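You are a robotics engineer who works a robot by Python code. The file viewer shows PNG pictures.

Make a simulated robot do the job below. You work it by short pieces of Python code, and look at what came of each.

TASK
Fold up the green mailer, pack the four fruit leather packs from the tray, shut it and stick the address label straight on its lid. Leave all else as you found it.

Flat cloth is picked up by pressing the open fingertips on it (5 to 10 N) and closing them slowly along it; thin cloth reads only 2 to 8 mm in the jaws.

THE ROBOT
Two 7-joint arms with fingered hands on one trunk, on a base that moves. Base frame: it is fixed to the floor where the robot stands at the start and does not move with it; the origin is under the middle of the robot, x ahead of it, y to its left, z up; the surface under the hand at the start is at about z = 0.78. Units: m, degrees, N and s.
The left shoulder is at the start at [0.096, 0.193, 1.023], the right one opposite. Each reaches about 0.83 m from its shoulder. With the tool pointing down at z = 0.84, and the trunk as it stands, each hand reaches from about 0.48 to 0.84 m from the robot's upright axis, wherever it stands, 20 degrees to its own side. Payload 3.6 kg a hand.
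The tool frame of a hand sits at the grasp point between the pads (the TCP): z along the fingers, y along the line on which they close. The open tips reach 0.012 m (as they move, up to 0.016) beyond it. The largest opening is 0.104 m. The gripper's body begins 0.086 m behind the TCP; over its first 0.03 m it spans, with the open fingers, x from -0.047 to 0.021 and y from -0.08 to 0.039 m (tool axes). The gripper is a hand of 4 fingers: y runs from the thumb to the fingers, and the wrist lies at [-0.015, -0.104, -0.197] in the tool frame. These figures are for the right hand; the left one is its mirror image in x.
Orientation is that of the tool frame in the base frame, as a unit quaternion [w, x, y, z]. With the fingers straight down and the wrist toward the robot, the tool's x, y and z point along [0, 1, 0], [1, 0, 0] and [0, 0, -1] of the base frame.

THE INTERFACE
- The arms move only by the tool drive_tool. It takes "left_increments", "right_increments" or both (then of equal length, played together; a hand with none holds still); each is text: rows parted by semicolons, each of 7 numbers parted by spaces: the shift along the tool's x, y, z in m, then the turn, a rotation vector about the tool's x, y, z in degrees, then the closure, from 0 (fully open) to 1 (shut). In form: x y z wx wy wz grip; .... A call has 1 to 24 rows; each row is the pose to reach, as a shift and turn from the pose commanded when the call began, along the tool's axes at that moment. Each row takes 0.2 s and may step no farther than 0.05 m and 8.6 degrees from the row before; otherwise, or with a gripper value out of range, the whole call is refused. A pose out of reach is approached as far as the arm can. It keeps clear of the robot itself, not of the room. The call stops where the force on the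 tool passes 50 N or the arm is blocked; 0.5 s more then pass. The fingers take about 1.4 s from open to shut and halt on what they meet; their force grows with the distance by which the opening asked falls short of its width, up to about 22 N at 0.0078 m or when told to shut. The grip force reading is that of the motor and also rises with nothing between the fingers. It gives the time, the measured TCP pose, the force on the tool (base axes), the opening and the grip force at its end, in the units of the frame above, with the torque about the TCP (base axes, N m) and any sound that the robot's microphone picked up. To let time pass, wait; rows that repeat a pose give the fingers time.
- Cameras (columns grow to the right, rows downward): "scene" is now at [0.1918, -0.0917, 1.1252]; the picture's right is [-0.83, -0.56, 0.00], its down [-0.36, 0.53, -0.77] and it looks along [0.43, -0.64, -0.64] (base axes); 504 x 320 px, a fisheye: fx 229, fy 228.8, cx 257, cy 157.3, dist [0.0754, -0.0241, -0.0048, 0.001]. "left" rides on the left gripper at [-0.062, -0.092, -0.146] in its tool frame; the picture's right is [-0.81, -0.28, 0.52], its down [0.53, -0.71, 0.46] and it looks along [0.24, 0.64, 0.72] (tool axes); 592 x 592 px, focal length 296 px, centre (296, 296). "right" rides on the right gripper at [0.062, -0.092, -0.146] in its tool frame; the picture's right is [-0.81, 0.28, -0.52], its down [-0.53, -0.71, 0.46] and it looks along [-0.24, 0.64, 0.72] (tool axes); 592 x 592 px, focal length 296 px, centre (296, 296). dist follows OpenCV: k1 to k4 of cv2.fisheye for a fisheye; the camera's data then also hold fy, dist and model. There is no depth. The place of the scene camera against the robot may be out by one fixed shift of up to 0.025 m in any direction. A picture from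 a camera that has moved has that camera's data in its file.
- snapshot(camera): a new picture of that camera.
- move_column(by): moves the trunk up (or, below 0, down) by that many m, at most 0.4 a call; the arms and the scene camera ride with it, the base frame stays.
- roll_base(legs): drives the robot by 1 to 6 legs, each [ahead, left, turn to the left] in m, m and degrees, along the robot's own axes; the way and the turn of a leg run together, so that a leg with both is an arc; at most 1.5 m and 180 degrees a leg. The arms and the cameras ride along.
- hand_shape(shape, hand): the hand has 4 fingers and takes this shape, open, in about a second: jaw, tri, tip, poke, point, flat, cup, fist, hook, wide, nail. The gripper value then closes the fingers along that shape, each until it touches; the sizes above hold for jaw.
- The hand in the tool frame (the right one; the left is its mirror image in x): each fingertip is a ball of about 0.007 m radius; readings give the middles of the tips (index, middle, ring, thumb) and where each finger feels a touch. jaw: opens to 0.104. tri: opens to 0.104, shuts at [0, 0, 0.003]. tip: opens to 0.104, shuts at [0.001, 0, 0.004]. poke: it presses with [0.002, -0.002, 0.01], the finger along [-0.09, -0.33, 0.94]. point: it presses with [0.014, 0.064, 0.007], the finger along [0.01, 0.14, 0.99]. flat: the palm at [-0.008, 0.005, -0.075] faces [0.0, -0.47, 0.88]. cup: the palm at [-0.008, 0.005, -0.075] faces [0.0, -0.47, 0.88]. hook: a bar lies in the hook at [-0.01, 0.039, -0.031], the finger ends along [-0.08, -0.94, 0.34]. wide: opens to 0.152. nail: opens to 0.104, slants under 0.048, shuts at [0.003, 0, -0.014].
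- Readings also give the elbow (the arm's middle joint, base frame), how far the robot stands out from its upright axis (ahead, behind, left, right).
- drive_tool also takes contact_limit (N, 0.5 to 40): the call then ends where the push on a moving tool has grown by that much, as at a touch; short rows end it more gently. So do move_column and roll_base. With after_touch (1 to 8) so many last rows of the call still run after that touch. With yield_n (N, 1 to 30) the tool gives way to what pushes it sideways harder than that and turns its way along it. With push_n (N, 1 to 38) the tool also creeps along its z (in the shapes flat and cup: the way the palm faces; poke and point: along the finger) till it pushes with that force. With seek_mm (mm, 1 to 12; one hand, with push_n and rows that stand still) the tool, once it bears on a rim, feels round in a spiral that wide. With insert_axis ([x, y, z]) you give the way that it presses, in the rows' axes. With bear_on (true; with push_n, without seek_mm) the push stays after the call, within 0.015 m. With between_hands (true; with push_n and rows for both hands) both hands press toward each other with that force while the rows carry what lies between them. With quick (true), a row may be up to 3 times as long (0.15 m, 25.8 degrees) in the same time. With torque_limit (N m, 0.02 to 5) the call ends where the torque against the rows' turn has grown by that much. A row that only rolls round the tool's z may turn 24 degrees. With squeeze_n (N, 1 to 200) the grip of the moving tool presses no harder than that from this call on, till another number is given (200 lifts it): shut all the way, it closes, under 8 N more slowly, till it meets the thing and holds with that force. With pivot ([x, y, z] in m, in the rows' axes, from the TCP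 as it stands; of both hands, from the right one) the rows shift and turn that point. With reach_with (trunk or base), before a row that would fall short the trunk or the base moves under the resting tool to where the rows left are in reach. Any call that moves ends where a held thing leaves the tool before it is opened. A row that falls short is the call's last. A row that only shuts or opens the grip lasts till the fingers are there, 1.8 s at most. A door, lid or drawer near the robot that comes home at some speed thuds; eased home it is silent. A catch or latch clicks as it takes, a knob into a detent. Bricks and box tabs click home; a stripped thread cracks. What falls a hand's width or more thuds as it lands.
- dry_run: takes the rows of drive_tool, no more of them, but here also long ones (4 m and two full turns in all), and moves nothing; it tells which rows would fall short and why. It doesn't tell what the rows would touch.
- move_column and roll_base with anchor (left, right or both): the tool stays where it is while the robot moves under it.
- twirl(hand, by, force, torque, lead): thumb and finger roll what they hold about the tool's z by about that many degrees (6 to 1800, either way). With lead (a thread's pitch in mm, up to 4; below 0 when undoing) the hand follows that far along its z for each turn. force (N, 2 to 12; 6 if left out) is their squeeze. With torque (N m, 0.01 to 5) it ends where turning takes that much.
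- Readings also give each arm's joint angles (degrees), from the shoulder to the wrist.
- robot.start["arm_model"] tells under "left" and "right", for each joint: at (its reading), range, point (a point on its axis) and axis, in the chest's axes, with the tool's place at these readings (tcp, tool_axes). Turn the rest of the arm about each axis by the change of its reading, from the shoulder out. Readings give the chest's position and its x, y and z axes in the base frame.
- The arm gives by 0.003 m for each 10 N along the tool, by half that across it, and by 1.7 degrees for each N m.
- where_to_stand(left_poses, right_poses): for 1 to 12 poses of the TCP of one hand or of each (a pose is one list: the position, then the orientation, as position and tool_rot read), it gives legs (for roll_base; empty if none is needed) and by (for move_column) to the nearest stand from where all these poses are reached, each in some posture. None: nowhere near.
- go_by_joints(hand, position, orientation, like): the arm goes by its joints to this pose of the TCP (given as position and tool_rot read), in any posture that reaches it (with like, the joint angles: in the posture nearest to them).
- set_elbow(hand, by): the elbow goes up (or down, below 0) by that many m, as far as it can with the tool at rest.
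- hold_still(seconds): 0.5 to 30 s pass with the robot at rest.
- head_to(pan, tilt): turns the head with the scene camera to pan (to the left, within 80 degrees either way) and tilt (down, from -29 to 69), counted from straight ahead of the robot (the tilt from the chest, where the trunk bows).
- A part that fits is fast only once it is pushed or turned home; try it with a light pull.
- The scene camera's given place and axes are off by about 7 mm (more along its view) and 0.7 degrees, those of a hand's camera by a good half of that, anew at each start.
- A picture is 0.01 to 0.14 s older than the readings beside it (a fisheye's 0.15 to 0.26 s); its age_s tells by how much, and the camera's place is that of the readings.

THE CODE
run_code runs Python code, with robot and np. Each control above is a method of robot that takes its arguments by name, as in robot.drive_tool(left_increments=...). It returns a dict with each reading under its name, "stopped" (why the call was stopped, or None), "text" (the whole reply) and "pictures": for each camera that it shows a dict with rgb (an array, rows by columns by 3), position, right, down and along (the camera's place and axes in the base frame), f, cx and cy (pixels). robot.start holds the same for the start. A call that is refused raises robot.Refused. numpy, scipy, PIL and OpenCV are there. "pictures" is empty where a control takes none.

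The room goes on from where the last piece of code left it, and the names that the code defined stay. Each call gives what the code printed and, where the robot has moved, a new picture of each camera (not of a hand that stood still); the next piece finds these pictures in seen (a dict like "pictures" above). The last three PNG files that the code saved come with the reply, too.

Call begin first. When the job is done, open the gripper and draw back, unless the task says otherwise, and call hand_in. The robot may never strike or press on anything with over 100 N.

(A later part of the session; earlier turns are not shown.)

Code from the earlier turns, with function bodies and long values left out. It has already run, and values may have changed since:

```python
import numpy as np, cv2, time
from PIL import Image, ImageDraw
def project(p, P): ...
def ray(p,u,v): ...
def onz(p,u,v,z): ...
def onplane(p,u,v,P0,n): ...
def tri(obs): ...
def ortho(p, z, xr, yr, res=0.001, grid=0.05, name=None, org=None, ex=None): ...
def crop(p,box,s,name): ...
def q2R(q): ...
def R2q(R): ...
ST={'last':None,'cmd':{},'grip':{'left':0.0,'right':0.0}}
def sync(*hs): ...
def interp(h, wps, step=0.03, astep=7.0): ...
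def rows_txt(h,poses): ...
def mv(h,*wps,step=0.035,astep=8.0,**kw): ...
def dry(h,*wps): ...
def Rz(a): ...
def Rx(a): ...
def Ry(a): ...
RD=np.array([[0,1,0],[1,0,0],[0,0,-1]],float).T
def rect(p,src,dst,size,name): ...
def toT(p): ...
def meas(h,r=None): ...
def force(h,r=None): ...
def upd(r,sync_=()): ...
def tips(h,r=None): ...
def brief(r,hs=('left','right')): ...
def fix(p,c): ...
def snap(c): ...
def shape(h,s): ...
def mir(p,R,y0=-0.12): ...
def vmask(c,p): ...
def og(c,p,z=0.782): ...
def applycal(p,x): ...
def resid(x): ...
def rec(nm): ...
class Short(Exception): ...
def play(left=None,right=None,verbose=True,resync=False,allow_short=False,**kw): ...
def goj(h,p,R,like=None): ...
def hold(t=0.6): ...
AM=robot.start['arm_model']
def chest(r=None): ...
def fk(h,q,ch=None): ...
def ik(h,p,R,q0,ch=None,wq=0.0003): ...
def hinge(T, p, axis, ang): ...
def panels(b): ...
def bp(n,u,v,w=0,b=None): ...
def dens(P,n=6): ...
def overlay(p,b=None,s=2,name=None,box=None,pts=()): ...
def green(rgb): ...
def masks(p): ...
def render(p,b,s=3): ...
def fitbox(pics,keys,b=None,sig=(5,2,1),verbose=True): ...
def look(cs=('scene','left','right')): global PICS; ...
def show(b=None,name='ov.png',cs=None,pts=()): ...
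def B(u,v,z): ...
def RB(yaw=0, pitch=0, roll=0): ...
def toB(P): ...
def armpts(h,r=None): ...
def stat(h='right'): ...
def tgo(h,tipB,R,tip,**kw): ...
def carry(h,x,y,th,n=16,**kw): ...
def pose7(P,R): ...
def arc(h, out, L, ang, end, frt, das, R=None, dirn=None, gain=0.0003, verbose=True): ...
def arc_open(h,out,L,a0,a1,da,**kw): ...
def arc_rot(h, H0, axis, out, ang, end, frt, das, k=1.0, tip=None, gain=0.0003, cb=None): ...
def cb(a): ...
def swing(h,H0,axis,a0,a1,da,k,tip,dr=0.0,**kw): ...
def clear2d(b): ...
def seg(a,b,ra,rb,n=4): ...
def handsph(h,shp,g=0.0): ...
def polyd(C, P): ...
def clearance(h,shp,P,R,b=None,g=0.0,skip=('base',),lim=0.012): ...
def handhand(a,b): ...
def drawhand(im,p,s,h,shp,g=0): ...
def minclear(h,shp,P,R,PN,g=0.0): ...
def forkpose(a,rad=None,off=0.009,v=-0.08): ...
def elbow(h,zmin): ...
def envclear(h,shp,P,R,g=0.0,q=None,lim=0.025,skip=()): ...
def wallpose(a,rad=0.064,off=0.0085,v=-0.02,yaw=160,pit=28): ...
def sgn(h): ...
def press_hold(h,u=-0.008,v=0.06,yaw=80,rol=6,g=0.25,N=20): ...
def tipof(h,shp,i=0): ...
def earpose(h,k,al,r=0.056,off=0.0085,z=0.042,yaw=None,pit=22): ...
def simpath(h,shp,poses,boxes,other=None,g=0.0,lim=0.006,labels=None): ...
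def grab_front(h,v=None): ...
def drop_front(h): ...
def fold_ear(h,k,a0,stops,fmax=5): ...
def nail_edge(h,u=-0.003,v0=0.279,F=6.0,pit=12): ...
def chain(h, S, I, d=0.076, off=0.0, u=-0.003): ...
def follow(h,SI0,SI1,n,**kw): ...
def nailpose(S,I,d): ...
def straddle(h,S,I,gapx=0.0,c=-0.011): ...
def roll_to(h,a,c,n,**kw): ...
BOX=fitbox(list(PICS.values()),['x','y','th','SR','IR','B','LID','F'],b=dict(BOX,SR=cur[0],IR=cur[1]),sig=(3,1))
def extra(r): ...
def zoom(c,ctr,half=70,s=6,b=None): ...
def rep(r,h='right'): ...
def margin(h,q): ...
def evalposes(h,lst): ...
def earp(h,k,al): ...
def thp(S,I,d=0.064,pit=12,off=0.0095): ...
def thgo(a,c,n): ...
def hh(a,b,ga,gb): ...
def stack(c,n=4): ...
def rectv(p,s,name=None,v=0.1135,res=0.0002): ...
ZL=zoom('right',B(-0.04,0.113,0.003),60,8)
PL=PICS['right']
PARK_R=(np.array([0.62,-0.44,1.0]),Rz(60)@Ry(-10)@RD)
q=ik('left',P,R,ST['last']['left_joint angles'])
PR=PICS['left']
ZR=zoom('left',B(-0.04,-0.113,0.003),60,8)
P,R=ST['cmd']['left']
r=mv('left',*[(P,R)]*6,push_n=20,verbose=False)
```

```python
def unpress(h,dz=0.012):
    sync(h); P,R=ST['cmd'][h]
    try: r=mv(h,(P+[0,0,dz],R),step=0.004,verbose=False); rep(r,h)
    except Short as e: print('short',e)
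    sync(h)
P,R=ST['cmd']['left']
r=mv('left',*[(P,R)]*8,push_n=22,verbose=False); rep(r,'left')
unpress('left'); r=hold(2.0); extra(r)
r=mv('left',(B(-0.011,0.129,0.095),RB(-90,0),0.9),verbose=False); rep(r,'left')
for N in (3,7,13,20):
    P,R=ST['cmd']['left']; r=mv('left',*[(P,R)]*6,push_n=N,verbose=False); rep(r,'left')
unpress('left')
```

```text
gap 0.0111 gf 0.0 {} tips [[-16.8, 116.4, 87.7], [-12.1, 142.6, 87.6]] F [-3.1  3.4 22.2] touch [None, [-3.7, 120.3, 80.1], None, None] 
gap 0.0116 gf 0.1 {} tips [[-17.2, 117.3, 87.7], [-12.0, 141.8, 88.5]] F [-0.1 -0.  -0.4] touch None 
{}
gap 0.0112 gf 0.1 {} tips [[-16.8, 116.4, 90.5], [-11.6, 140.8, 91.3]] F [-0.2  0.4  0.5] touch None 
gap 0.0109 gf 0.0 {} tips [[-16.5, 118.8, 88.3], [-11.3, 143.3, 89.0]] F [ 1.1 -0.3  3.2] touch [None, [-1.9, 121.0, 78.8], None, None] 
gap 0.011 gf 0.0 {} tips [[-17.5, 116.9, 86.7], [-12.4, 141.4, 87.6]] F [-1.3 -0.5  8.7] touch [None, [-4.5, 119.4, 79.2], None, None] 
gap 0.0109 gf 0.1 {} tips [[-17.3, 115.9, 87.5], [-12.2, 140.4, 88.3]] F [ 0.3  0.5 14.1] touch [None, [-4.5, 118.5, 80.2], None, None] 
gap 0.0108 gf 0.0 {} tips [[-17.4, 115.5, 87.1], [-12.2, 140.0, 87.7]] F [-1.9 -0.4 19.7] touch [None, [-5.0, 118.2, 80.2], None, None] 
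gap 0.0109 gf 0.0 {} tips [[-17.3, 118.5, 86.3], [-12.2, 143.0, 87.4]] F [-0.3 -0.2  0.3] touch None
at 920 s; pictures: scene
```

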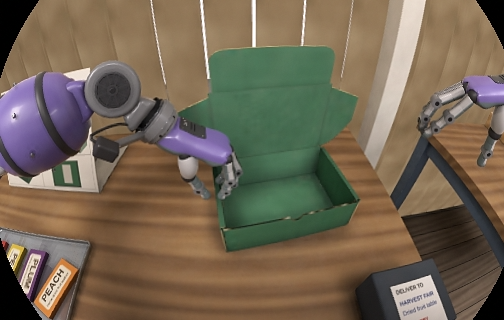

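```python
P,R=ST['cmd']['left']; mv('left',(P+[0,0,0.05],R),(B(-0.08,0.27,0.19),RB(-70,5),0.0),verbose=False)
mv('right',(B(-0.04,-0.16,0.17),RB(80,5),0.9),(B(-0.011,-0.1275,0.125),RB(90,0),0.9),verbose=False); rep(ST['last']); print(np.round(ST['last']['right_joint angles']))
r=mv('right',(B(-0.011,-0.1275,0.096),RB(90,0),0.9),verbose=False); rep(r)
for N in (3,7,13,20):
    P,R=ST['cmd']['right']; r=mv('right',*[(P,R)]*7,push_n=N,verbose=False); rep(r)
unpress('right')
P,R=ST['cmd']['right']; mv('right',(P+[0,0,0.05],R),verbose=False); rep(ST['last'])
```

```text
gap 0.0174 gf 5.7 {} tips [[-17.0, -110.9, 121.9], [-11.4, -143.0, 123.0]] F [-0.7 -0.2  0.5] touch None 
[118.  52. -75.  82. 119. -85. -67.]
gap 0.0113 gf 0.1 {} tips [[-17.6, -114.6, 95.0], [-11.6, -140.9, 95.5]] F [-0.8 -0.4 -0.9] touch None 
gap 0.0116 gf 0.0 {} tips [[-18.4, -117.4, 89.2], [-12.5, -142.5, 89.3]] F [ 0.7 -0.4  2. ] touch [[-13.6, -117.1, 81.4], [-2.5, -116.5, 82.1], None, None] 
gap 0.011 gf 0.1 {} tips [[-16.7, -116.0, 86.1], [-10.4, -141.4, 87.8]] F [-0.7 -3.4  7.2] touch [[-14.9, -114.9, 79.3], [0.1, -113.4, 80.2], None, None] 
gap 0.0113 gf 0.1 {} tips [[-16.6, -116.5, 86.0], [-10.4, -141.1, 87.2]] F [-1.6 -3.6 12.5] touch [[-15.7, -114.6, 79.3], [0.8, -113.3, 79.5], None, None] 
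gap 0.0118 gf 0.2 {} tips [[-17.2, -119.3, 86.9], [-10.4, -142.9, 87.1]] F [-1.7 -6.3 20.3] touch [[-16.6, -116.3, 79.0], [-0.6, -115.1, 79.8], None, None] 
gap 0.0125 gf 0.0 {} tips [[-18.1, -107.0, 84.5], [-11.4, -142.0, 88.1]] F [ 0.2 -0.7  1.3] touch [[-13.5, -105.4, 77.6], None, None, None] 
gap 0.0114 gf 0.0 {} tips [[-18.3, -115.3, 136.2], [-12.1, -141.4, 138.0]] F [ 0.7 -0.4 -0.9] touch None
at 935 s; pictures: scene, right, left
```

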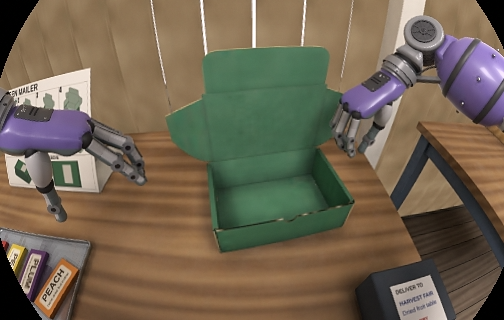

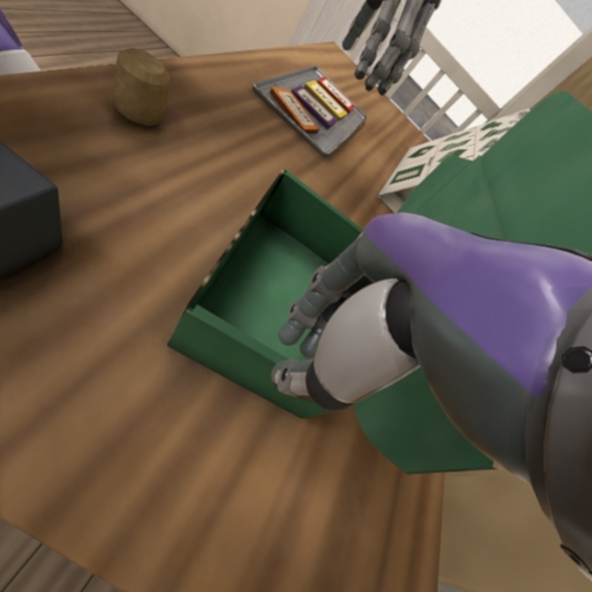

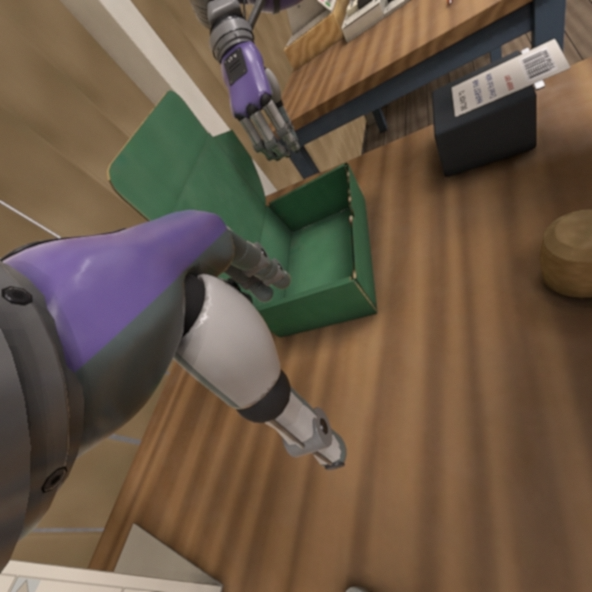

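```python
mv('right',(B(-0.06,-0.20,0.18),RB(70,5),0.3),verbose=False)
look(); b=fitbox(list(PICS.values()),['x','y','th','LID','TK','DL','DR'],sig=(4,2,1.2)); BOX.update(b)
c,C=chest(); print(c,np.round(C,2), fk('left',ST['last']['left_joint angles'])[2][:2])
q0=ST['last']['left_joint angles']
for dx,dy in [(0,0),(0,0.15),(-0.06,0.15),(0,0.25),(-0.06,0.25)]:
    ch=(c+[dx,dy,0],C); print('shift',dx,dy)
    for nm,P,R in [('peach',[0.535,0.235,0.795],Rz(-112)@RD),('apple',[0.535,0.48,0.795],Rz(-90)@RD),('peach+',[0.535,0.235,0.795],Rz(68)@RD),('apple+',[0.535,0.48,0.795],Rz(90)@RD),('boxL',B(0.015,0.03,0.02),RB(-90)),('boxR',B(0.015,-0.03,0.02),RB(-90))]:
        q,e1,e2=ik('left',np.array(P),R,q0,ch); print('  ',nm,np.round(q).astype(int).tolist(),round(e1,3),round(e2,1),envclear('left','jaw',np.array(P),R,q=None,skip=('table','tray'),lim=0.04),np.round(fk('left',q,ch)[2][3],2))
```

```text
fit {'x': np.float64(0.7135), 'y': np.float64(-0.1845), 'th': 7.4, 'LID': 2.3, 'TK': 0.5, 'DL': -2.1, 'DR': 0.5} cost 632.5
[ 0.25814308 -0.11940184  1.0819    ] [[ 0.83 -0.    0.56]
 [ 0.    1.    0.  ]
 [-0.56  0.    0.83]] [[0.27450172 0.00523007 1.070666  ]
 [0.27439866 0.07323305 1.070666  ]]
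shift 0 0
   peach [109, 88, -89, 105, 123, -82, -101] 0.0 0.0 {} [0.31 0.38 1.06]
   apple [102, 79, -80, 38, 124, -104, -131] 0.0 0.0 {} [0.36 0.37 1.04]
   peach+ [103, 84, -89, 144, 45, -105, 128] 0.005 1.3 {} [0.33 0.38 1.05]
   apple+ [113, 101, -96, 109, 50, -82, 106] 0.0 0.0 {} [0.24 0.38 1.07]
   boxL [113, 27, -87, 88, 96, -54, -28] 0.0 0.0 {} [0.56 0.19 1.01]
   boxR [114, 17, -88, 80, 95, -53, -25] 0.0 0.0 {} [0.58 0.14 1.02]
shift 0 0.15
   peach [106, 75, -85, 123, 115, -68, -74] 0.0 0.0 {} [0.38 0.52 1.04]
   apple [113, 95, -94, 91, 128, -80, -102] 0.0 0.0 {} [0.27 0.54 1.07]
   peach+ [124, 44, -110, 144, 67, -115, 169] 0.003 0.9 {} [0.52 0.42 1.06]
   apple+ [109, 92, -92, 132, 51, -101, 131] 0.0 0.0 {} [0.29 0.54 1.06]
   boxL [115, 2, -89, 68, 94, -51, -21] 0.0 0.0 {} [0.58 0.2  1.02]
   boxR [114, -12, -89, 49, 97, -52, -27] 0.0 0.0 {} [0.57 0.13 1.02]
shift -0.06 0.15
   peach [106, 67, -82, 109, 116, -73, -77] 0.0 0.0 {} [0.36 0.5  1.03]
   apple [107, 84, -85, 79, 128, -83, -102] 0.0 0.0 {} [0.27 0.53 1.05]
   peach+ [119, 46, -103, 134, 62, -115, 155] 0.0 0.0 {} [0.45 0.43 1.04]
   apple+ [108, 82, -88, 120, 52, -102, 128] 0.0 0.0 {} [0.28 0.53 1.05]
   boxL [114, -8, -85, 41, 102, -57, -42] 0.0 0.0 {} [0.51 0.15 1.02]
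   boxR [116, -23, -89, 19, 111, -54, -50] 0.009 2.6 {} [0.49 0.07 1.03]
shift 0 0.25
   peach [107, 60, -86, 126, 105, -62, -54] 0.0 0.0 {} [0.45 0.58 1.02]
   apple [112, 95, -94, 111, 124, -68, -86] 0.0 0.0 {} [0.28 0.64 1.07]
   peach+ [121, 26, -103, 133, 76, -115, 172] 0.012 5.6 {} [0.57 0.44 1.05]
   apple+ [108, 76, -92, 140, 58, -115, 152] 0.0 0.0 {} [0.37 0.62 1.04]
   boxL [114, -22, -88, 36, 98, -53, -31] 0.0 0.0 {} [0.55 0.18 1.02]
   boxR [113, -23, -90, 39, 95, -44, -25] 0.027 7.0 {} [0.55 0.17 1.02]
shift -0.06 0.25
   peach [107, 53, -83, 113, 110, -67, -61] 0.0 0.0 {} [0.41 0.56 1.01]
   apple [107, 84, -86, 100, 124, -71, -85] 0.0 0.0 {} [0.27 0.63 1.06]
   peach+ [122, 24, -104, 125, 73, -115, 169] 0.0 0.0 {} [0.51 0.43 1.05]
   apple+ [107, 69, -86, 127, 57, -115, 145] 0.0 0.0 {} [0.35 0.6  1.03]
   boxL [115, -23, -90, 26, 106, -49, -42] 0.019 5.4 {} [0.49 0.17 1.03]
   boxR [113, -23, -90, 32, 100, -40, -34] 0.047 11.8 {} [0.49 0.17 1.02]
at 939 s; pictures: scene, right
```

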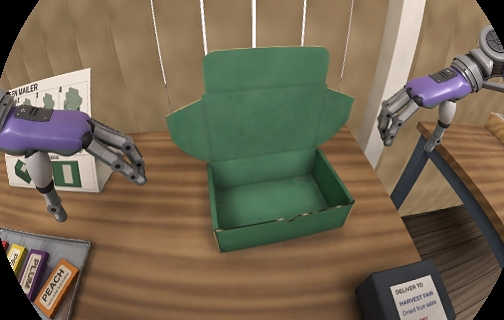

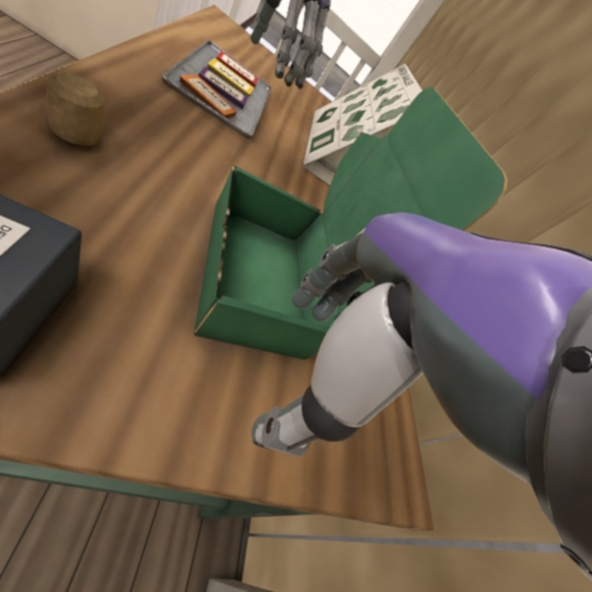

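```python
PARK_R=(np.array([0.68,-0.55,1.0]),Rz(25)@Ry(-10)@RD)
q=ik('right',*PARK_R,ST['last']['right_joint angles']); print(np.round(q[0]),q[1],envclear('right','jaw',*PARK_R,q=q[0],lim=0.1),np.round(fk('right',q[0])[2][3],2))
mv('right',PARK_R+(0,),verbose=False); print(np.round(ST['last']['right_joint angles']))
mv('left',(np.array([0.60,0.07,0.96]),Rz(-75)@Ry(-8)@RD,0.0),verbose=False)
r=robot.roll_base(legs=[[-0.04,0.12,0]]); upd(r,('left','right')); print(r['stopped'],r['robot x, y, heading'],chest()[0])
r=robot.head_to(pan=45,tilt=40); upd(r)
PICS={}; PICS['scene']=stack('scene',3); PICS['left']=snap('left')
ortho(PICS['scene'],0.80,(0.40,0.68),(0.16,0.58),res=0.0004,grid=0.02,name='o.png')
print(meas('left')[0],np.round(ST['last']['left_joint angles']))
```

```text
[118.  93. -64.  99. 108. -64. -19.] 1.0961292300250457e-05 {} [ 0.29 -0.62  1.08]
[115.  93. -61.  99. 109. -64. -20.]
None [0.1357, -0.0578, -22.7] [ 2.19861878e-01 -6.76515241e-05  1.07900000e+00]
[0.56056903 0.18684306 0.9583    ] [122.  80. -73. 123. 122. -64. -34.]
at 949 s; pictures: scene, right, left, o.png
```

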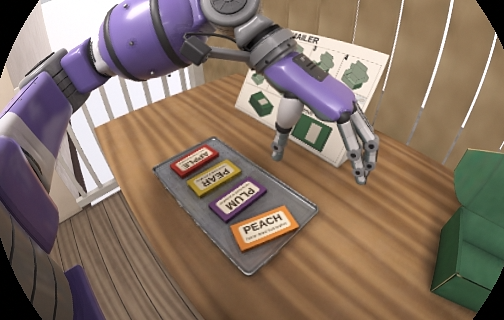

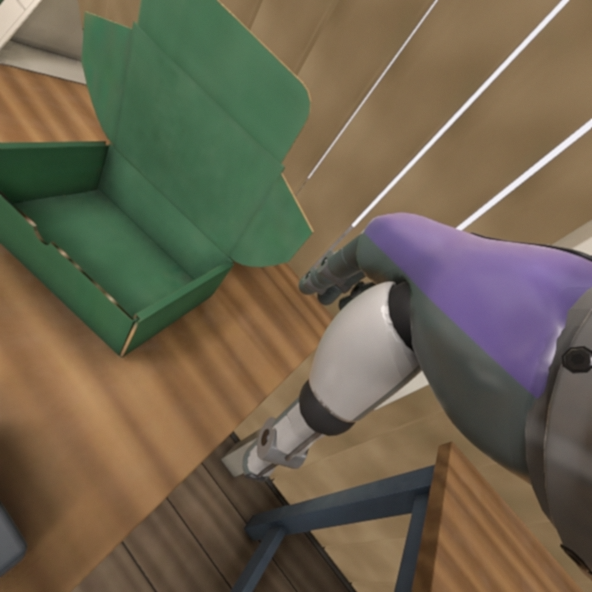

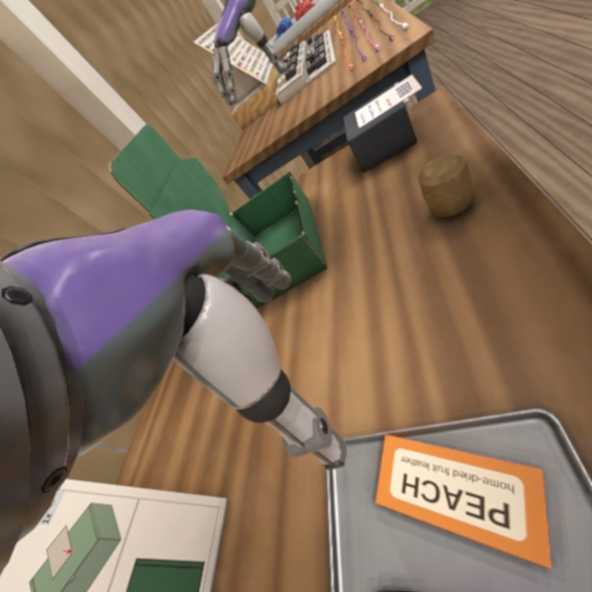

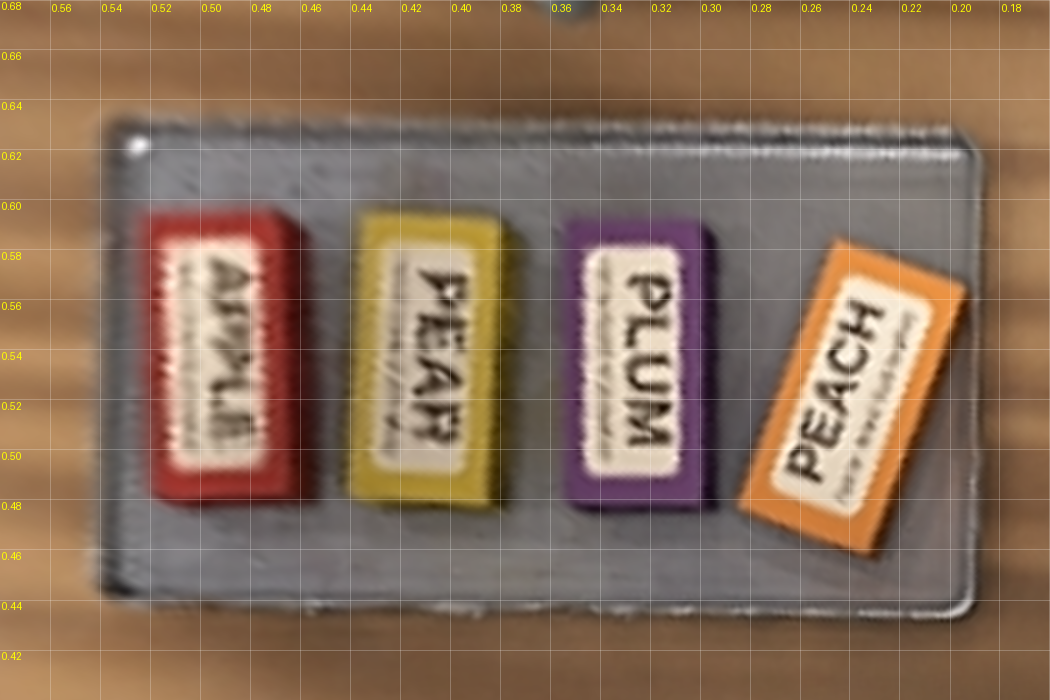

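```python
S1=PICS['scene']; L1=PICS['left']
mv('left',(np.array([0.60,0.36,0.96]),Rz(-75)@Ry(-3)@RD,0.0),verbose=False); print(np.round(ST['last']['left_joint angles']),envclear('left','jaw',*meas('left'),q=ST['last']['left_joint angles'],lim=0.1)); hold(0.5)
L2=stack('left',2)
def creammask(im):
    f=np.array(im).astype(np.float32); return ((f.min(2)>0.62*f.max(2))&(f[...,0]>f[...,2]*1.08)&(f.mean(2)>150)).astype(np.uint8)
for z in (0.792,0.796,0.80,0.804):
    out_=[]
    for p in (S1,L1,L2):
        m=creammask(ortho(p,z,(0.44,0.62),(0.19,0.54),res=0.0005,grid=0)); m=cv2.morphologyEx(m,cv2.MORPH_CLOSE,np.ones((9,9)))
        cs,_=cv2.findContours(m,cv2.RETR_EXTERNAL,cv2.CHAIN_APPROX_NONE); o=[]
        for c_ in cs:
            if 8000<cv2.contourArea(c_)<22000:
                (cx,cy),(w,h),a=cv2.minAreaRect(c_); o.append((round(0.62-cy*0.0005,4),round(0.54-cx*0.0005,4),round(w/2),round(h/2),round(a,1)))
        out_.append(sorted(o,key=lambda t:t[1]))
    print(z); [print('   ',o) for o in out_]
ortho(L2,0.798,(0.40,0.68),(0.16,0.58),res=0.0004,grid=0.02,name='o.png')
```

```text
[119.  82. -68.  92. 126. -87. -60.] {}
0.792
    [(0.5258, 0.2431, 39, 93, 20.3), (0.54, 0.333, 94, 40, 90.0), (0.5413, 0.4181, 38, 93, 3.1), (0.5428, 0.5038, 93, 40, 88.1)]
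    [(0.5241, 0.2417, 39, 94, 20.5)]
    [(0.5203, 0.2389, 40, 94, 20.5), (0.5345, 0.328, 94, 40, 90.0), (0.536, 0.4132, 39, 93, 3.1)]
0.796
    [(0.5238, 0.2414, 38, 92, 20.4), (0.538, 0.3303, 93, 40, 90.0), (0.5392, 0.4144, 38, 92, 3.2), (0.5408, 0.4993, 92, 40, 87.9)]
    [(0.5233, 0.2422, 38, 92, 20.4)]
    [(0.5201, 0.2415, 39, 92, 20.4), (0.5343, 0.3298, 92, 39, 90.0), (0.5358, 0.4136, 38, 92, 3.2)]
0.8
    [(0.5219, 0.2396, 38, 91, 20.4), (0.5358, 0.3275, 91, 39, 90.0), (0.5371, 0.4109, 37, 90, 2.9), (0.5386, 0.4947, 91, 39, 88.3)]
    [(0.5227, 0.2427, 38, 91, 20.4)]
    [(0.5201, 0.2441, 39, 91, 20.5), (0.5343, 0.331, 92, 39, 90.0), (0.5355, 0.414, 38, 91, 3.1)]
0.804
    [(0.5199, 0.2379, 37, 90, 20.3), (0.5338, 0.3248, 90, 38, 90.0), (0.5351, 0.4073, 37, 89, 3.2), (0.5366, 0.49, 90, 38, 88.0)]
    [(0.522, 0.2433, 37, 90, 20.4)]
    [(0.52, 0.2468, 38, 90, 20.5), (0.5337, 0.3327, 90, 38, 90.0), (0.5352, 0.4144, 37, 90, 3.2)]
at 954 s; pictures: scene, left, o.png
```

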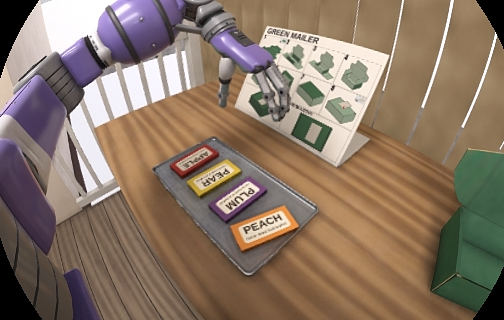

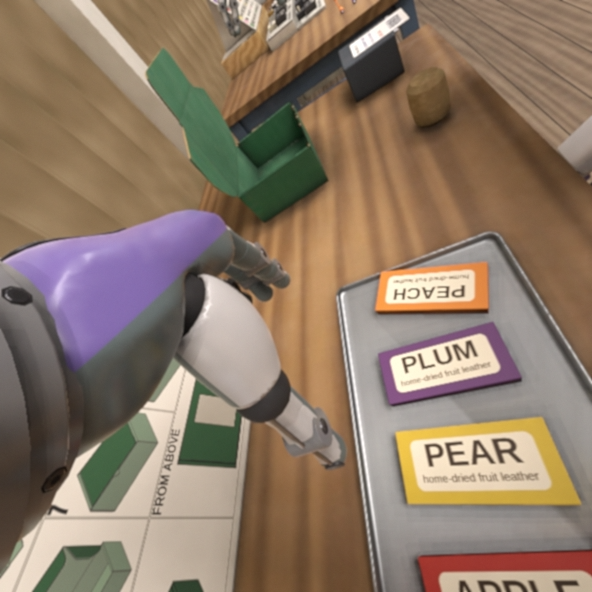

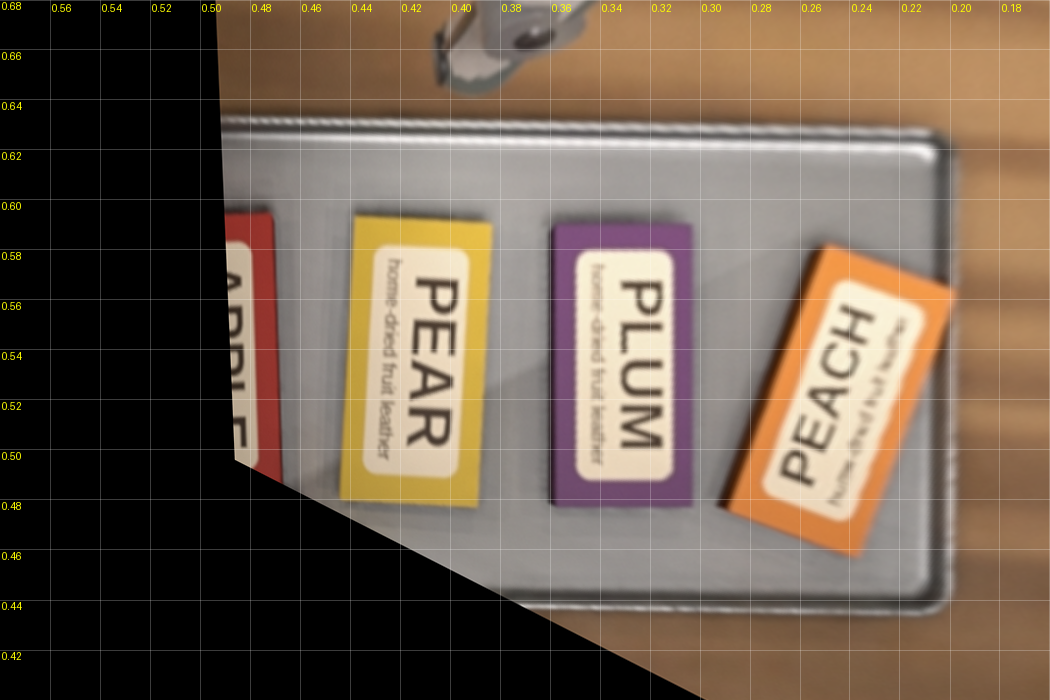

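```python
PACKS={'peach':(0.5218,0.242,-20.4,-0.014),'plum':(0.535,0.330,0.0,-0.004),'pear':(0.5365,0.414,-3.1,-0.004),'apple':(0.538,0.498,2.0,-0.004)}
r=shape('left','tri'); sync('left'); r=mv('left',(None,None,0.36),verbose=False); r=hold(0.5); print(r['left_fingertips'],r['left_finger_gap'])
def packpose(n,z):
    x,y,a,s_=PACKS[n]; R=Rz(a-90)@RD; return np.array([x,y,z])+Rz(a)@[s_,0,0],R
for n in PACKS:
    for z in (0.795,0.93):
        q,e1,e2=ik('left',*packpose(n,z),ST['last']['left_joint angles']); print(n,z,np.round(q).astype(int).tolist(),round(e1,4),envclear('left','tri',*packpose(n,z),q=q,lim=0.06,skip=('table','tray')))
for v,z in ((-0.04,0.0145),(0.04,0.0145)):
    P,R=B(-0.008,v,z),RB(-90); q,e1,e2=ik('left',P,R,ST['last']['left_joint angles']); print(np.round(q).astype(int).tolist(),round(e1,4),clearance('left','tri',P,R,g=0.36,lim=0.025),hh(('left','tri',P+[0,0,0.1],R),('right','jaw')+meas('right'),0.36,0))
mv('left',packpose('peach',0.90),packpose('peach',0.825),verbose=False); print(np.round(ST['last']['left_joint angles']),np.round(tips('left'),4).tolist())
```

```text
[[-0.0082, 0.0399, 0.0036], [0.009, 0.0403, 0.0036], [0.0249, -0.0072, -0.0553], [0.0008, -0.0412, 0.0034]] 0.0656
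peach 0.795 [102, 79, -80, 117, 118, -72, -81] 0.0 {}
peach 0.93 [116, 79, -69, 118, 129, -89, -68] 0.0 {}
plum 0.795 [103, 88, -82, 108, 123, -68, -82] 0.0 {}
plum 0.93 [116, 89, -70, 109, 128, -87, -68] 0.0 {}
pear 0.795 [103, 89, -82, 92, 127, -80, -98] 0.0 {}
pear 0.93 [116, 89, -71, 92, 128, -99, -83] 0.0 {}
apple 0.795 [102, 87, -81, 72, 129, -87, -108] 0.0 {}
apple 0.93 [116, 87, -70, 73, 124, -107, -93] 0.0 {}
[114, -10, -88, 47, 99, -53, -32] 0.0 {'LID': (14, [15, -104, -197]), 'TK': (15, [15, -104, -197]), 'FR': (23, [-6, 46, -32]), 'BR': (23, [11, 46, -32]), 'SR': (25, [11, 46, -32]), 'IR': (20, [11, 46, -32])} 0.129
[112, 7, -85, 70, 92, -54, -25] 0.0 {'LID': (23, [15, -104, -197]), 'FL': (25, [0, -40, -48]), 'IL': (22, [0, -40, -48]), 'DL': (15, [15, -104, -197])} 0.206
[104.  80. -78. 118. 120. -75. -79.] [[0.4855, 0.2116, 0.8207], [0.5015, 0.2053, 0.8207], [0.5328, 0.2447, 0.8794], [0.5219, 0.2846, 0.8205]]
at 962 s; pictures: scene, left
```

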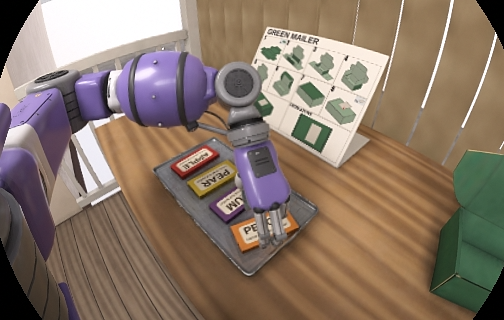

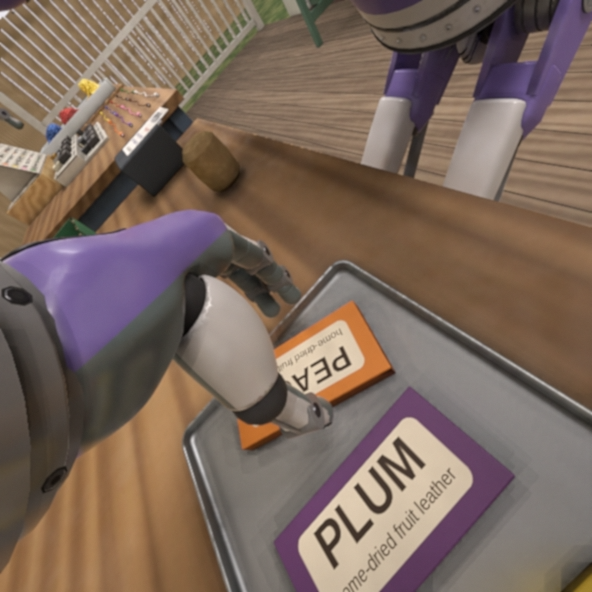

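```python
def packfit(p,n,z=0.7965):
    x,y,a,_=PACKS[n]
    im=ortho(p,z,(x-0.08,x+0.08),(y-0.06,y+0.06),res=0.00025,grid=0); d=ImageDraw.Draw(im)
    pts=[np.array([x,y,0])+Rz(a)@[su*0.057,sv*0.0275,0] for su,sv in ((1,1),(1,-1),(-1,-1),(-1,1),(1,1))]
    d.line([((y+0.06-q[1])/0.00025,(x+0.08-q[0])/0.00025) for q in pts],fill=(0,255,255)); return np.array(im)
p=snap('left'); Image.fromarray(np.hstack([packfit(p,'peach'),packfit(p,'plum')])).save('o.png')
def pick(n,g=0.39):
    P,R=packpose(n,0.812); mv('left',(P,R,g),verbose=False)
    r=mv('left',packpose(n,0.7945),step=0.006,contact_limit=4,verbose=False); print('down',np.round(meas('left')[0],4),np.round(force('left'),1),r['stopped'],r.get('left_touch'))
    return r
r=pick('peach')
```

```text
t=966.9 stopped=stopped in row 3 (left hand): the force on the tool changed by as much as was asked; the commanded pose now lies on the row's line, as far along as the tool got
 left: p=[0.5079 0.2473 0.7955] F=[ 0.5 -1.2  1.4] gap=0.0624 gf=0.0 q=[101, 80, -79, 117, 118, -72, -81]
 left_touch: [None, [0.0114, 0.0379, 0.0119], None, None]
 stopped in row 3 (left hand): the force on the tool changed by as much as was asked; the commanded pose now lies on the row's line, as far along as the tool got
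  left err mm [-0.8  0.4  1. ] deg 0.4
down [0.5079 0.2473 0.7955] [ 0.5 -1.2  1.4] stopped in row 3 (left hand): the force on the tool changed by as much as was asked; the commanded pose now lies on the row's line, as far along as the tool got [None, [0.0114, 0.0379, 0.0119], None, None]
at 967 s; pictures: scene, left, o.png
```

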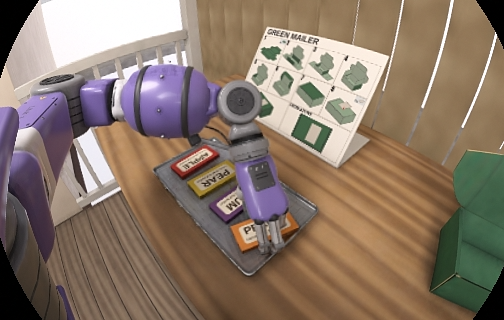

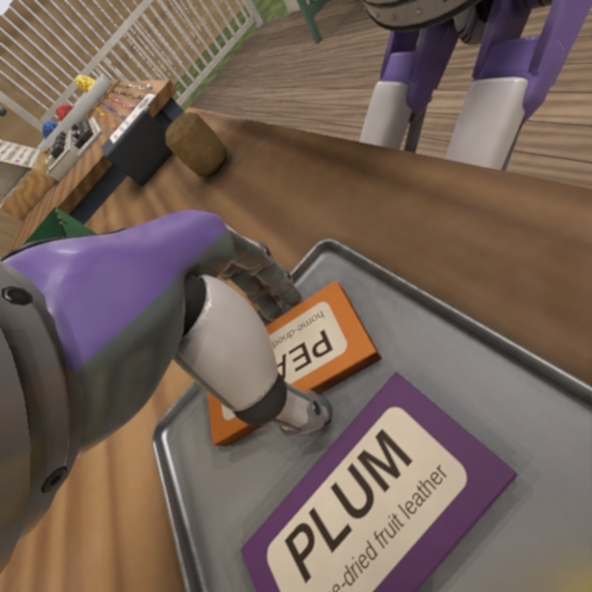

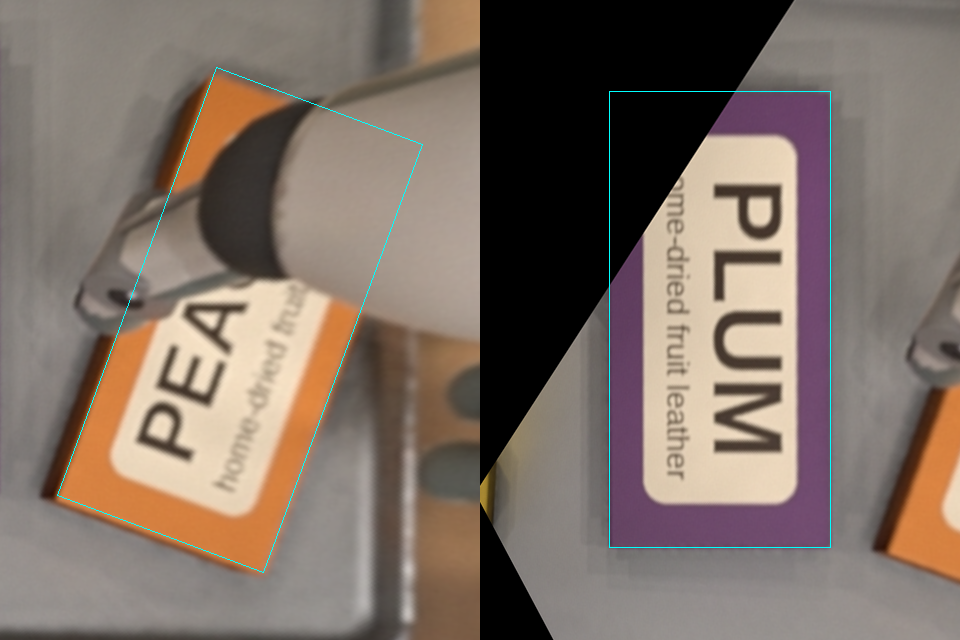

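```python
def grasp_lift(n):
    mv('left',packpose(n,0.7968),verbose=False)
    r=mv('left',(None,None,0.62),squeeze_n=10,verbose=False); rep(r,'left')
    r=mv('left',packpose(n,0.815),step=0.008,verbose=False); rep(r,'left')
    r=mv('left',packpose(n,0.91),step=0.025,verbose=False); rep(r,'left')
    return r
def to_box(n,v):
    s_=PACKS[n][3]; P=B(s_-0.004,v,0.125); R=RB(-90)
    r=mv('left',(np.array([0.60,0.10,0.925]),Rz(-85)@RD),(B(s_-0.03,0.14,0.135),R),(P,R),step=0.035,verbose=False); rep(r,'left'); print(np.round(ST['last']['left_joint angles']))
r=grasp_lift('peach')
if r['left_finger_gap']>0.045: to_box('peach',-0.04)
r=robot.head_to(pan=-15,tilt=40); upd(r)
look(); show(BOX)
```

```text
gap 0.0513 gf 10.2 {} tips [[-170.3, 428.4, 12.4], [-130.8, 482.2, 13.4]] F [ 0.6 -1.   0.3] touch [[-168.7, 431.4, 12.0], [-154.2, 425.4, 11.8], None, [-133.1, 478.0, 14.2]] 
gap 0.0503 gf 10.2 {} tips [[-170.6, 428.2, 31.6], [-131.1, 482.0, 32.6]] F [-0.5 -0.2 -0.6] touch [[-167.8, 433.8, 31.5], [-153.0, 424.3, 31.7], None, [-134.1, 478.1, 32.8]] 
gap 0.0503 gf 10.0 {} tips [[-171.3, 427.9, 126.4], [-131.8, 481.7, 127.4]] F [ 1.   0.1 -0.2] touch [[-168.8, 432.6, 126.6], [-153.8, 425.3, 126.0], None, [-134.5, 477.4, 127.8]] 
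gap 0.0505 gf 9.5 {} tips [[-30.3, -75.1, 119.7], [-20.9, -9.0, 120.7]] F [0.  0.2 0. ] touch [[-30.5, -69.2, 119.5], [-13.3, -69.1, 120.3], None, [-21.1, -13.8, 121.0]] 
[124.  -9. -82.  53.  99. -62. -24.]
at 980 s; pictures: scene, left, ov.png
```

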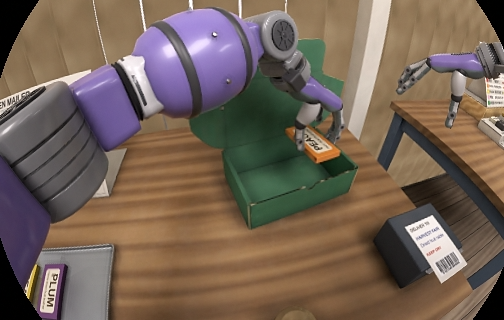

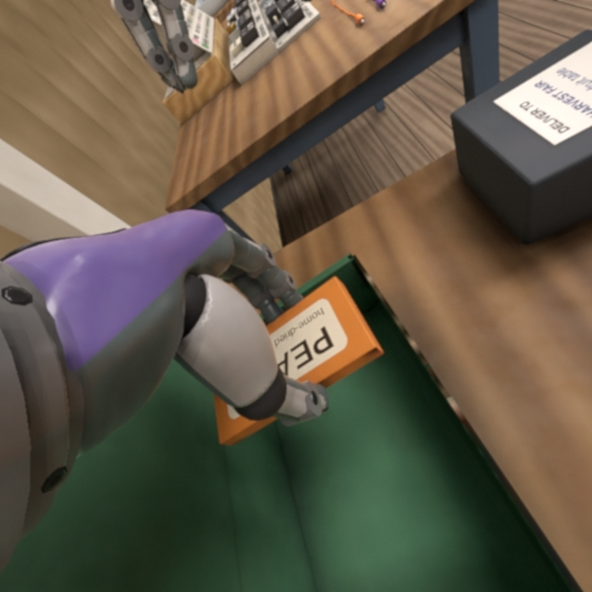

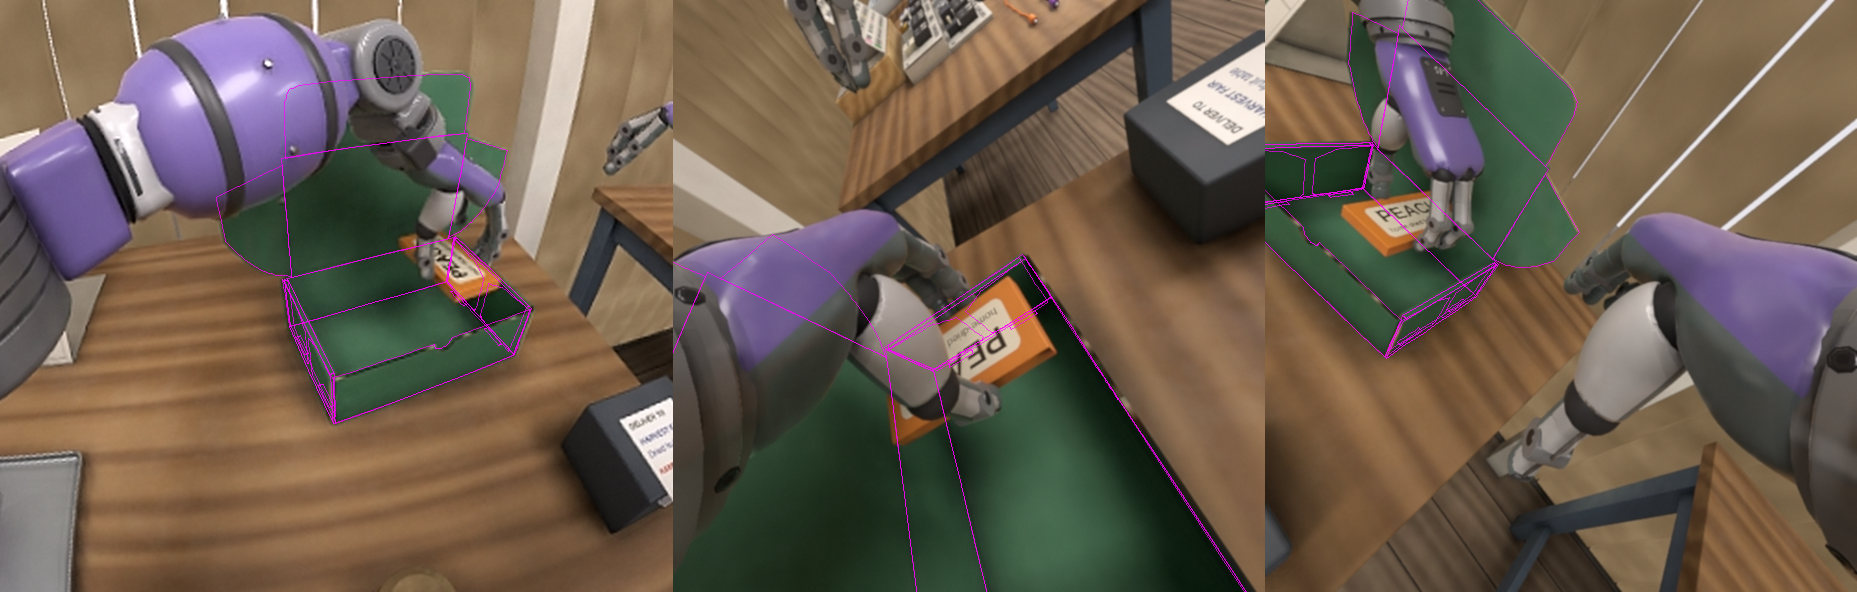

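```python
def place(n,v,layer,uc=0.0):
    s_=PACKS[n][3]; u=s_+uc; R=RB(-90); z0=0.0162+0.013*layer
    mv('left',(B(u,v,0.11),R),(B(u,v,z0+0.012),R),step=0.025,verbose=False)
    r=mv('left',(B(u,v,z0-0.003),R),step=0.005,contact_limit=2.5,verbose=False); print('set',np.round(toB(meas('left')[0]),4),np.round(force('left'),1))
    sync('left'); r=mv('left',(None,None,0.39),verbose=False,squeeze_n=200); rep(r,'left')
    r=mv('left',(B(u,v,0.05),R),(B(u-0.005,v,0.125),R),step=0.025,verbose=False); rep(r,'left')
place('peach',-0.04,0)
mv('left',(B(-0.04,0.14,0.135),RB(-90)),(np.array([0.60,0.10,0.925]),Rz(-85)@RD),packpose('plum',0.90),packpose('plum',0.83),verbose=False); print(np.round(ST['last']['left_joint angles']))
p=snap('left'); Image.fromarray(np.hstack([packfit(p,'plum'),packfit(p,'pear')])).save('o.png')
```

```text
t=984.5 stopped=stopped in row 3 (left hand): the force on the tool changed by as much as was asked; the commanded pose now lies on the row's line, as far along as the tool got
 left: p=[ 0.7026 -0.227   0.7954] F=[-0.2  0.   0.6] gap=0.0504 gf=10.3 q=[113, -10, -86, 49, 96, -54, -30]
 left_touch: [[-0.0095, 0.0285, 0.0037], [0.0082, 0.0279, 0.0043], None, [0.0001, -0.0275, 0.0029]]
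 stopped in row 3 (left hand): the force on the tool changed by as much as was asked; the commanded pose now lies on the row's line, as far along as the tool got
  left err mm [-2.2 -1.   2.2] deg 0.3
set [-0.0163 -0.0407  0.0154] [-0.2  0.   0.6]
gap 0.0635 gf 0.1 {} tips [[-25.3, -79.4, 11.0], [-15.6, -0.5, 12.7]] F [-0.7 -0.1 -0.5] touch None 
gap 0.0633 gf 0.0 {} tips [[-27.7, -78.8, 121.1], [-18.0, 0.1, 122.8]] F [-0.5  0.8 -1.1] touch None 
[105.  89. -79. 109. 124. -72. -79.]
at 993 s; pictures: scene, left, o.png
```

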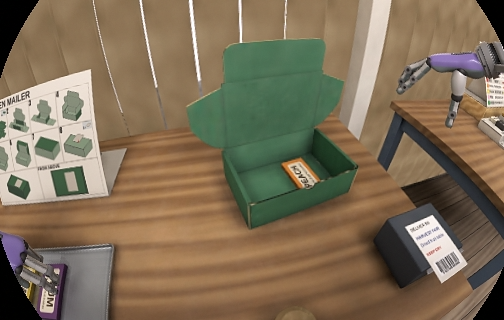

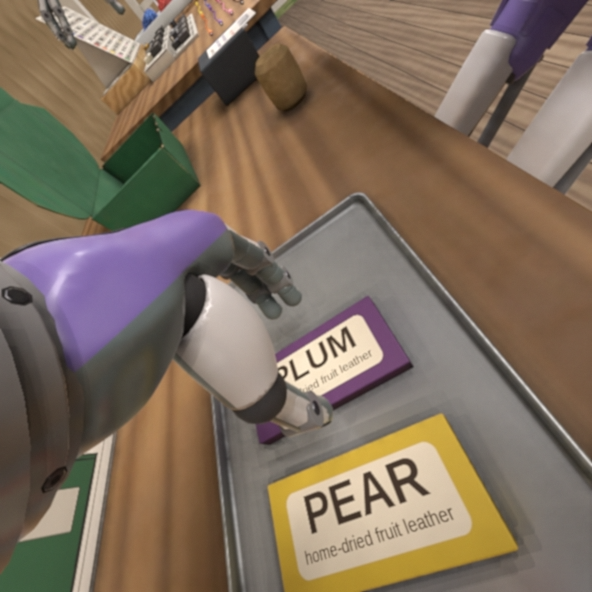

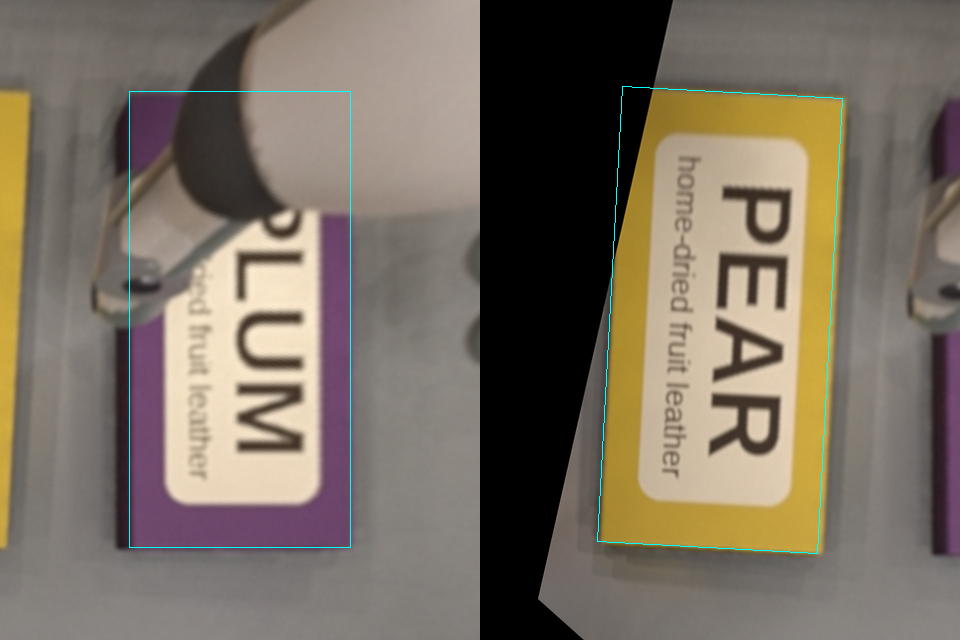

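```python
def pick(n,g=0.39):
    P,R=packpose(n,0.812); mv('left',(P,R,g),verbose=False)
    r=mv('left',packpose(n,0.7968),step=0.006,contact_limit=4,verbose=False); print('down',np.round(meas('left')[0],4),np.round(force('left'),1),r['stopped'],r.get('left_touch'))
    return r
def back_to(n):
    mv('left',(B(-0.04,0.14,0.135),RB(-90)),(np.array([0.60,0.10,0.925]),Rz(-85)@RD),packpose(n,0.90),packpose(n,0.83),verbose=False); print(np.round(ST['last']['left_joint angles']))
r=pick('plum')
assert meas('left')[0][2]<0.799
r=grasp_lift('plum'); assert r['left_finger_gap']>0.045
to_box('plum',0.04); place('plum',0.041,0)
back_to('pear')
p=snap('left'); Image.fromarray(np.hstack([packfit(p,'pear'),packfit(p,'apple')])).save('o.png')
```

```text
down [0.5319 0.3308 0.7966] [ 0.3 -0.1  0.7] None [None, [0.0127, 0.0385, 0.0122], None, None]
gap 0.0509 gf 9.7 {} tips [[-126.7, 503.9, 12.1], [-109.2, 567.1, 14.0]] F [-0.7  0.7 -0.6] touch [[-126.2, 508.6, 12.7], [-108.6, 506.5, 13.4], None, [-110.9, 562.2, 13.4]] 
gap 0.0508 gf 10.1 {} tips [[-127.7, 504.0, 30.6], [-110.1, 567.3, 32.5]] F [-0.   0.4 -0.9] touch [[-127.2, 508.8, 31.4], [-109.6, 505.7, 31.3], None, [-110.8, 561.7, 32.0]] 
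gap 0.0508 gf 10.8 {} tips [[-126.3, 503.6, 125.5], [-108.8, 566.8, 127.5]] F [-0.1  0.8 -0.4] touch [[-125.5, 507.7, 125.1], [-108.5, 505.7, 125.8], None, [-109.6, 562.8, 126.6]] 
gap 0.0512 gf 9.4 {} tips [[-16.7, 6.9, 121.0], [-8.6, 72.5, 122.2]] F [-0.1  0.4 -0.6] touch [[-16.5, 11.6, 120.5], [-0.5, 11.2, 120.9], None, [-8.6, 68.1, 121.6]] 
[122.   7. -81.  72.  98. -63. -21.]
t=1007.2 stopped=stopped in row 3 (left hand): the force on the tool changed by as much as was asked; the commanded pose now lies on the row's line, as far along as the tool got
 left: p=[ 0.705  -0.1447  0.795 ] F=[ 0.2  0.4 -0.3] gap=0.0506 gf=10.1 q=[111, 7, -85, 68, 93, -54, -27]
 left_touch: [[-0.0086, 0.0277, 0.0039], [0.0084, 0.0277, 0.0037], None, [0.0005, -0.0279, 0.0034]]
 stopped in row 3 (left hand): the force on the tool changed by as much as was asked; the commanded pose now lies on the row's line, as far along as the tool got
  left err mm [ 0.8 -0.3  1.8] deg 0.3
set [-0.0032  0.0406  0.015 ] [ 0.2  0.4 -0.3]
gap 0.064 gf 0.1 {} tips [[-12.1, 1.9, 11.0], [-1.9, 80.8, 11.6]] F [-0.   0.4 -0.8] touch None 
gap 0.0641 gf 0.2 {} tips [[-19.3, 0.8, 120.6], [-9.2, 79.7, 122.0]] F [ 0.9 -0.1  0.2] touch None 
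[ 95.  89. -68.  92. 126. -84. -94.]
at 1015 s; pictures: scene, left, o.png
```

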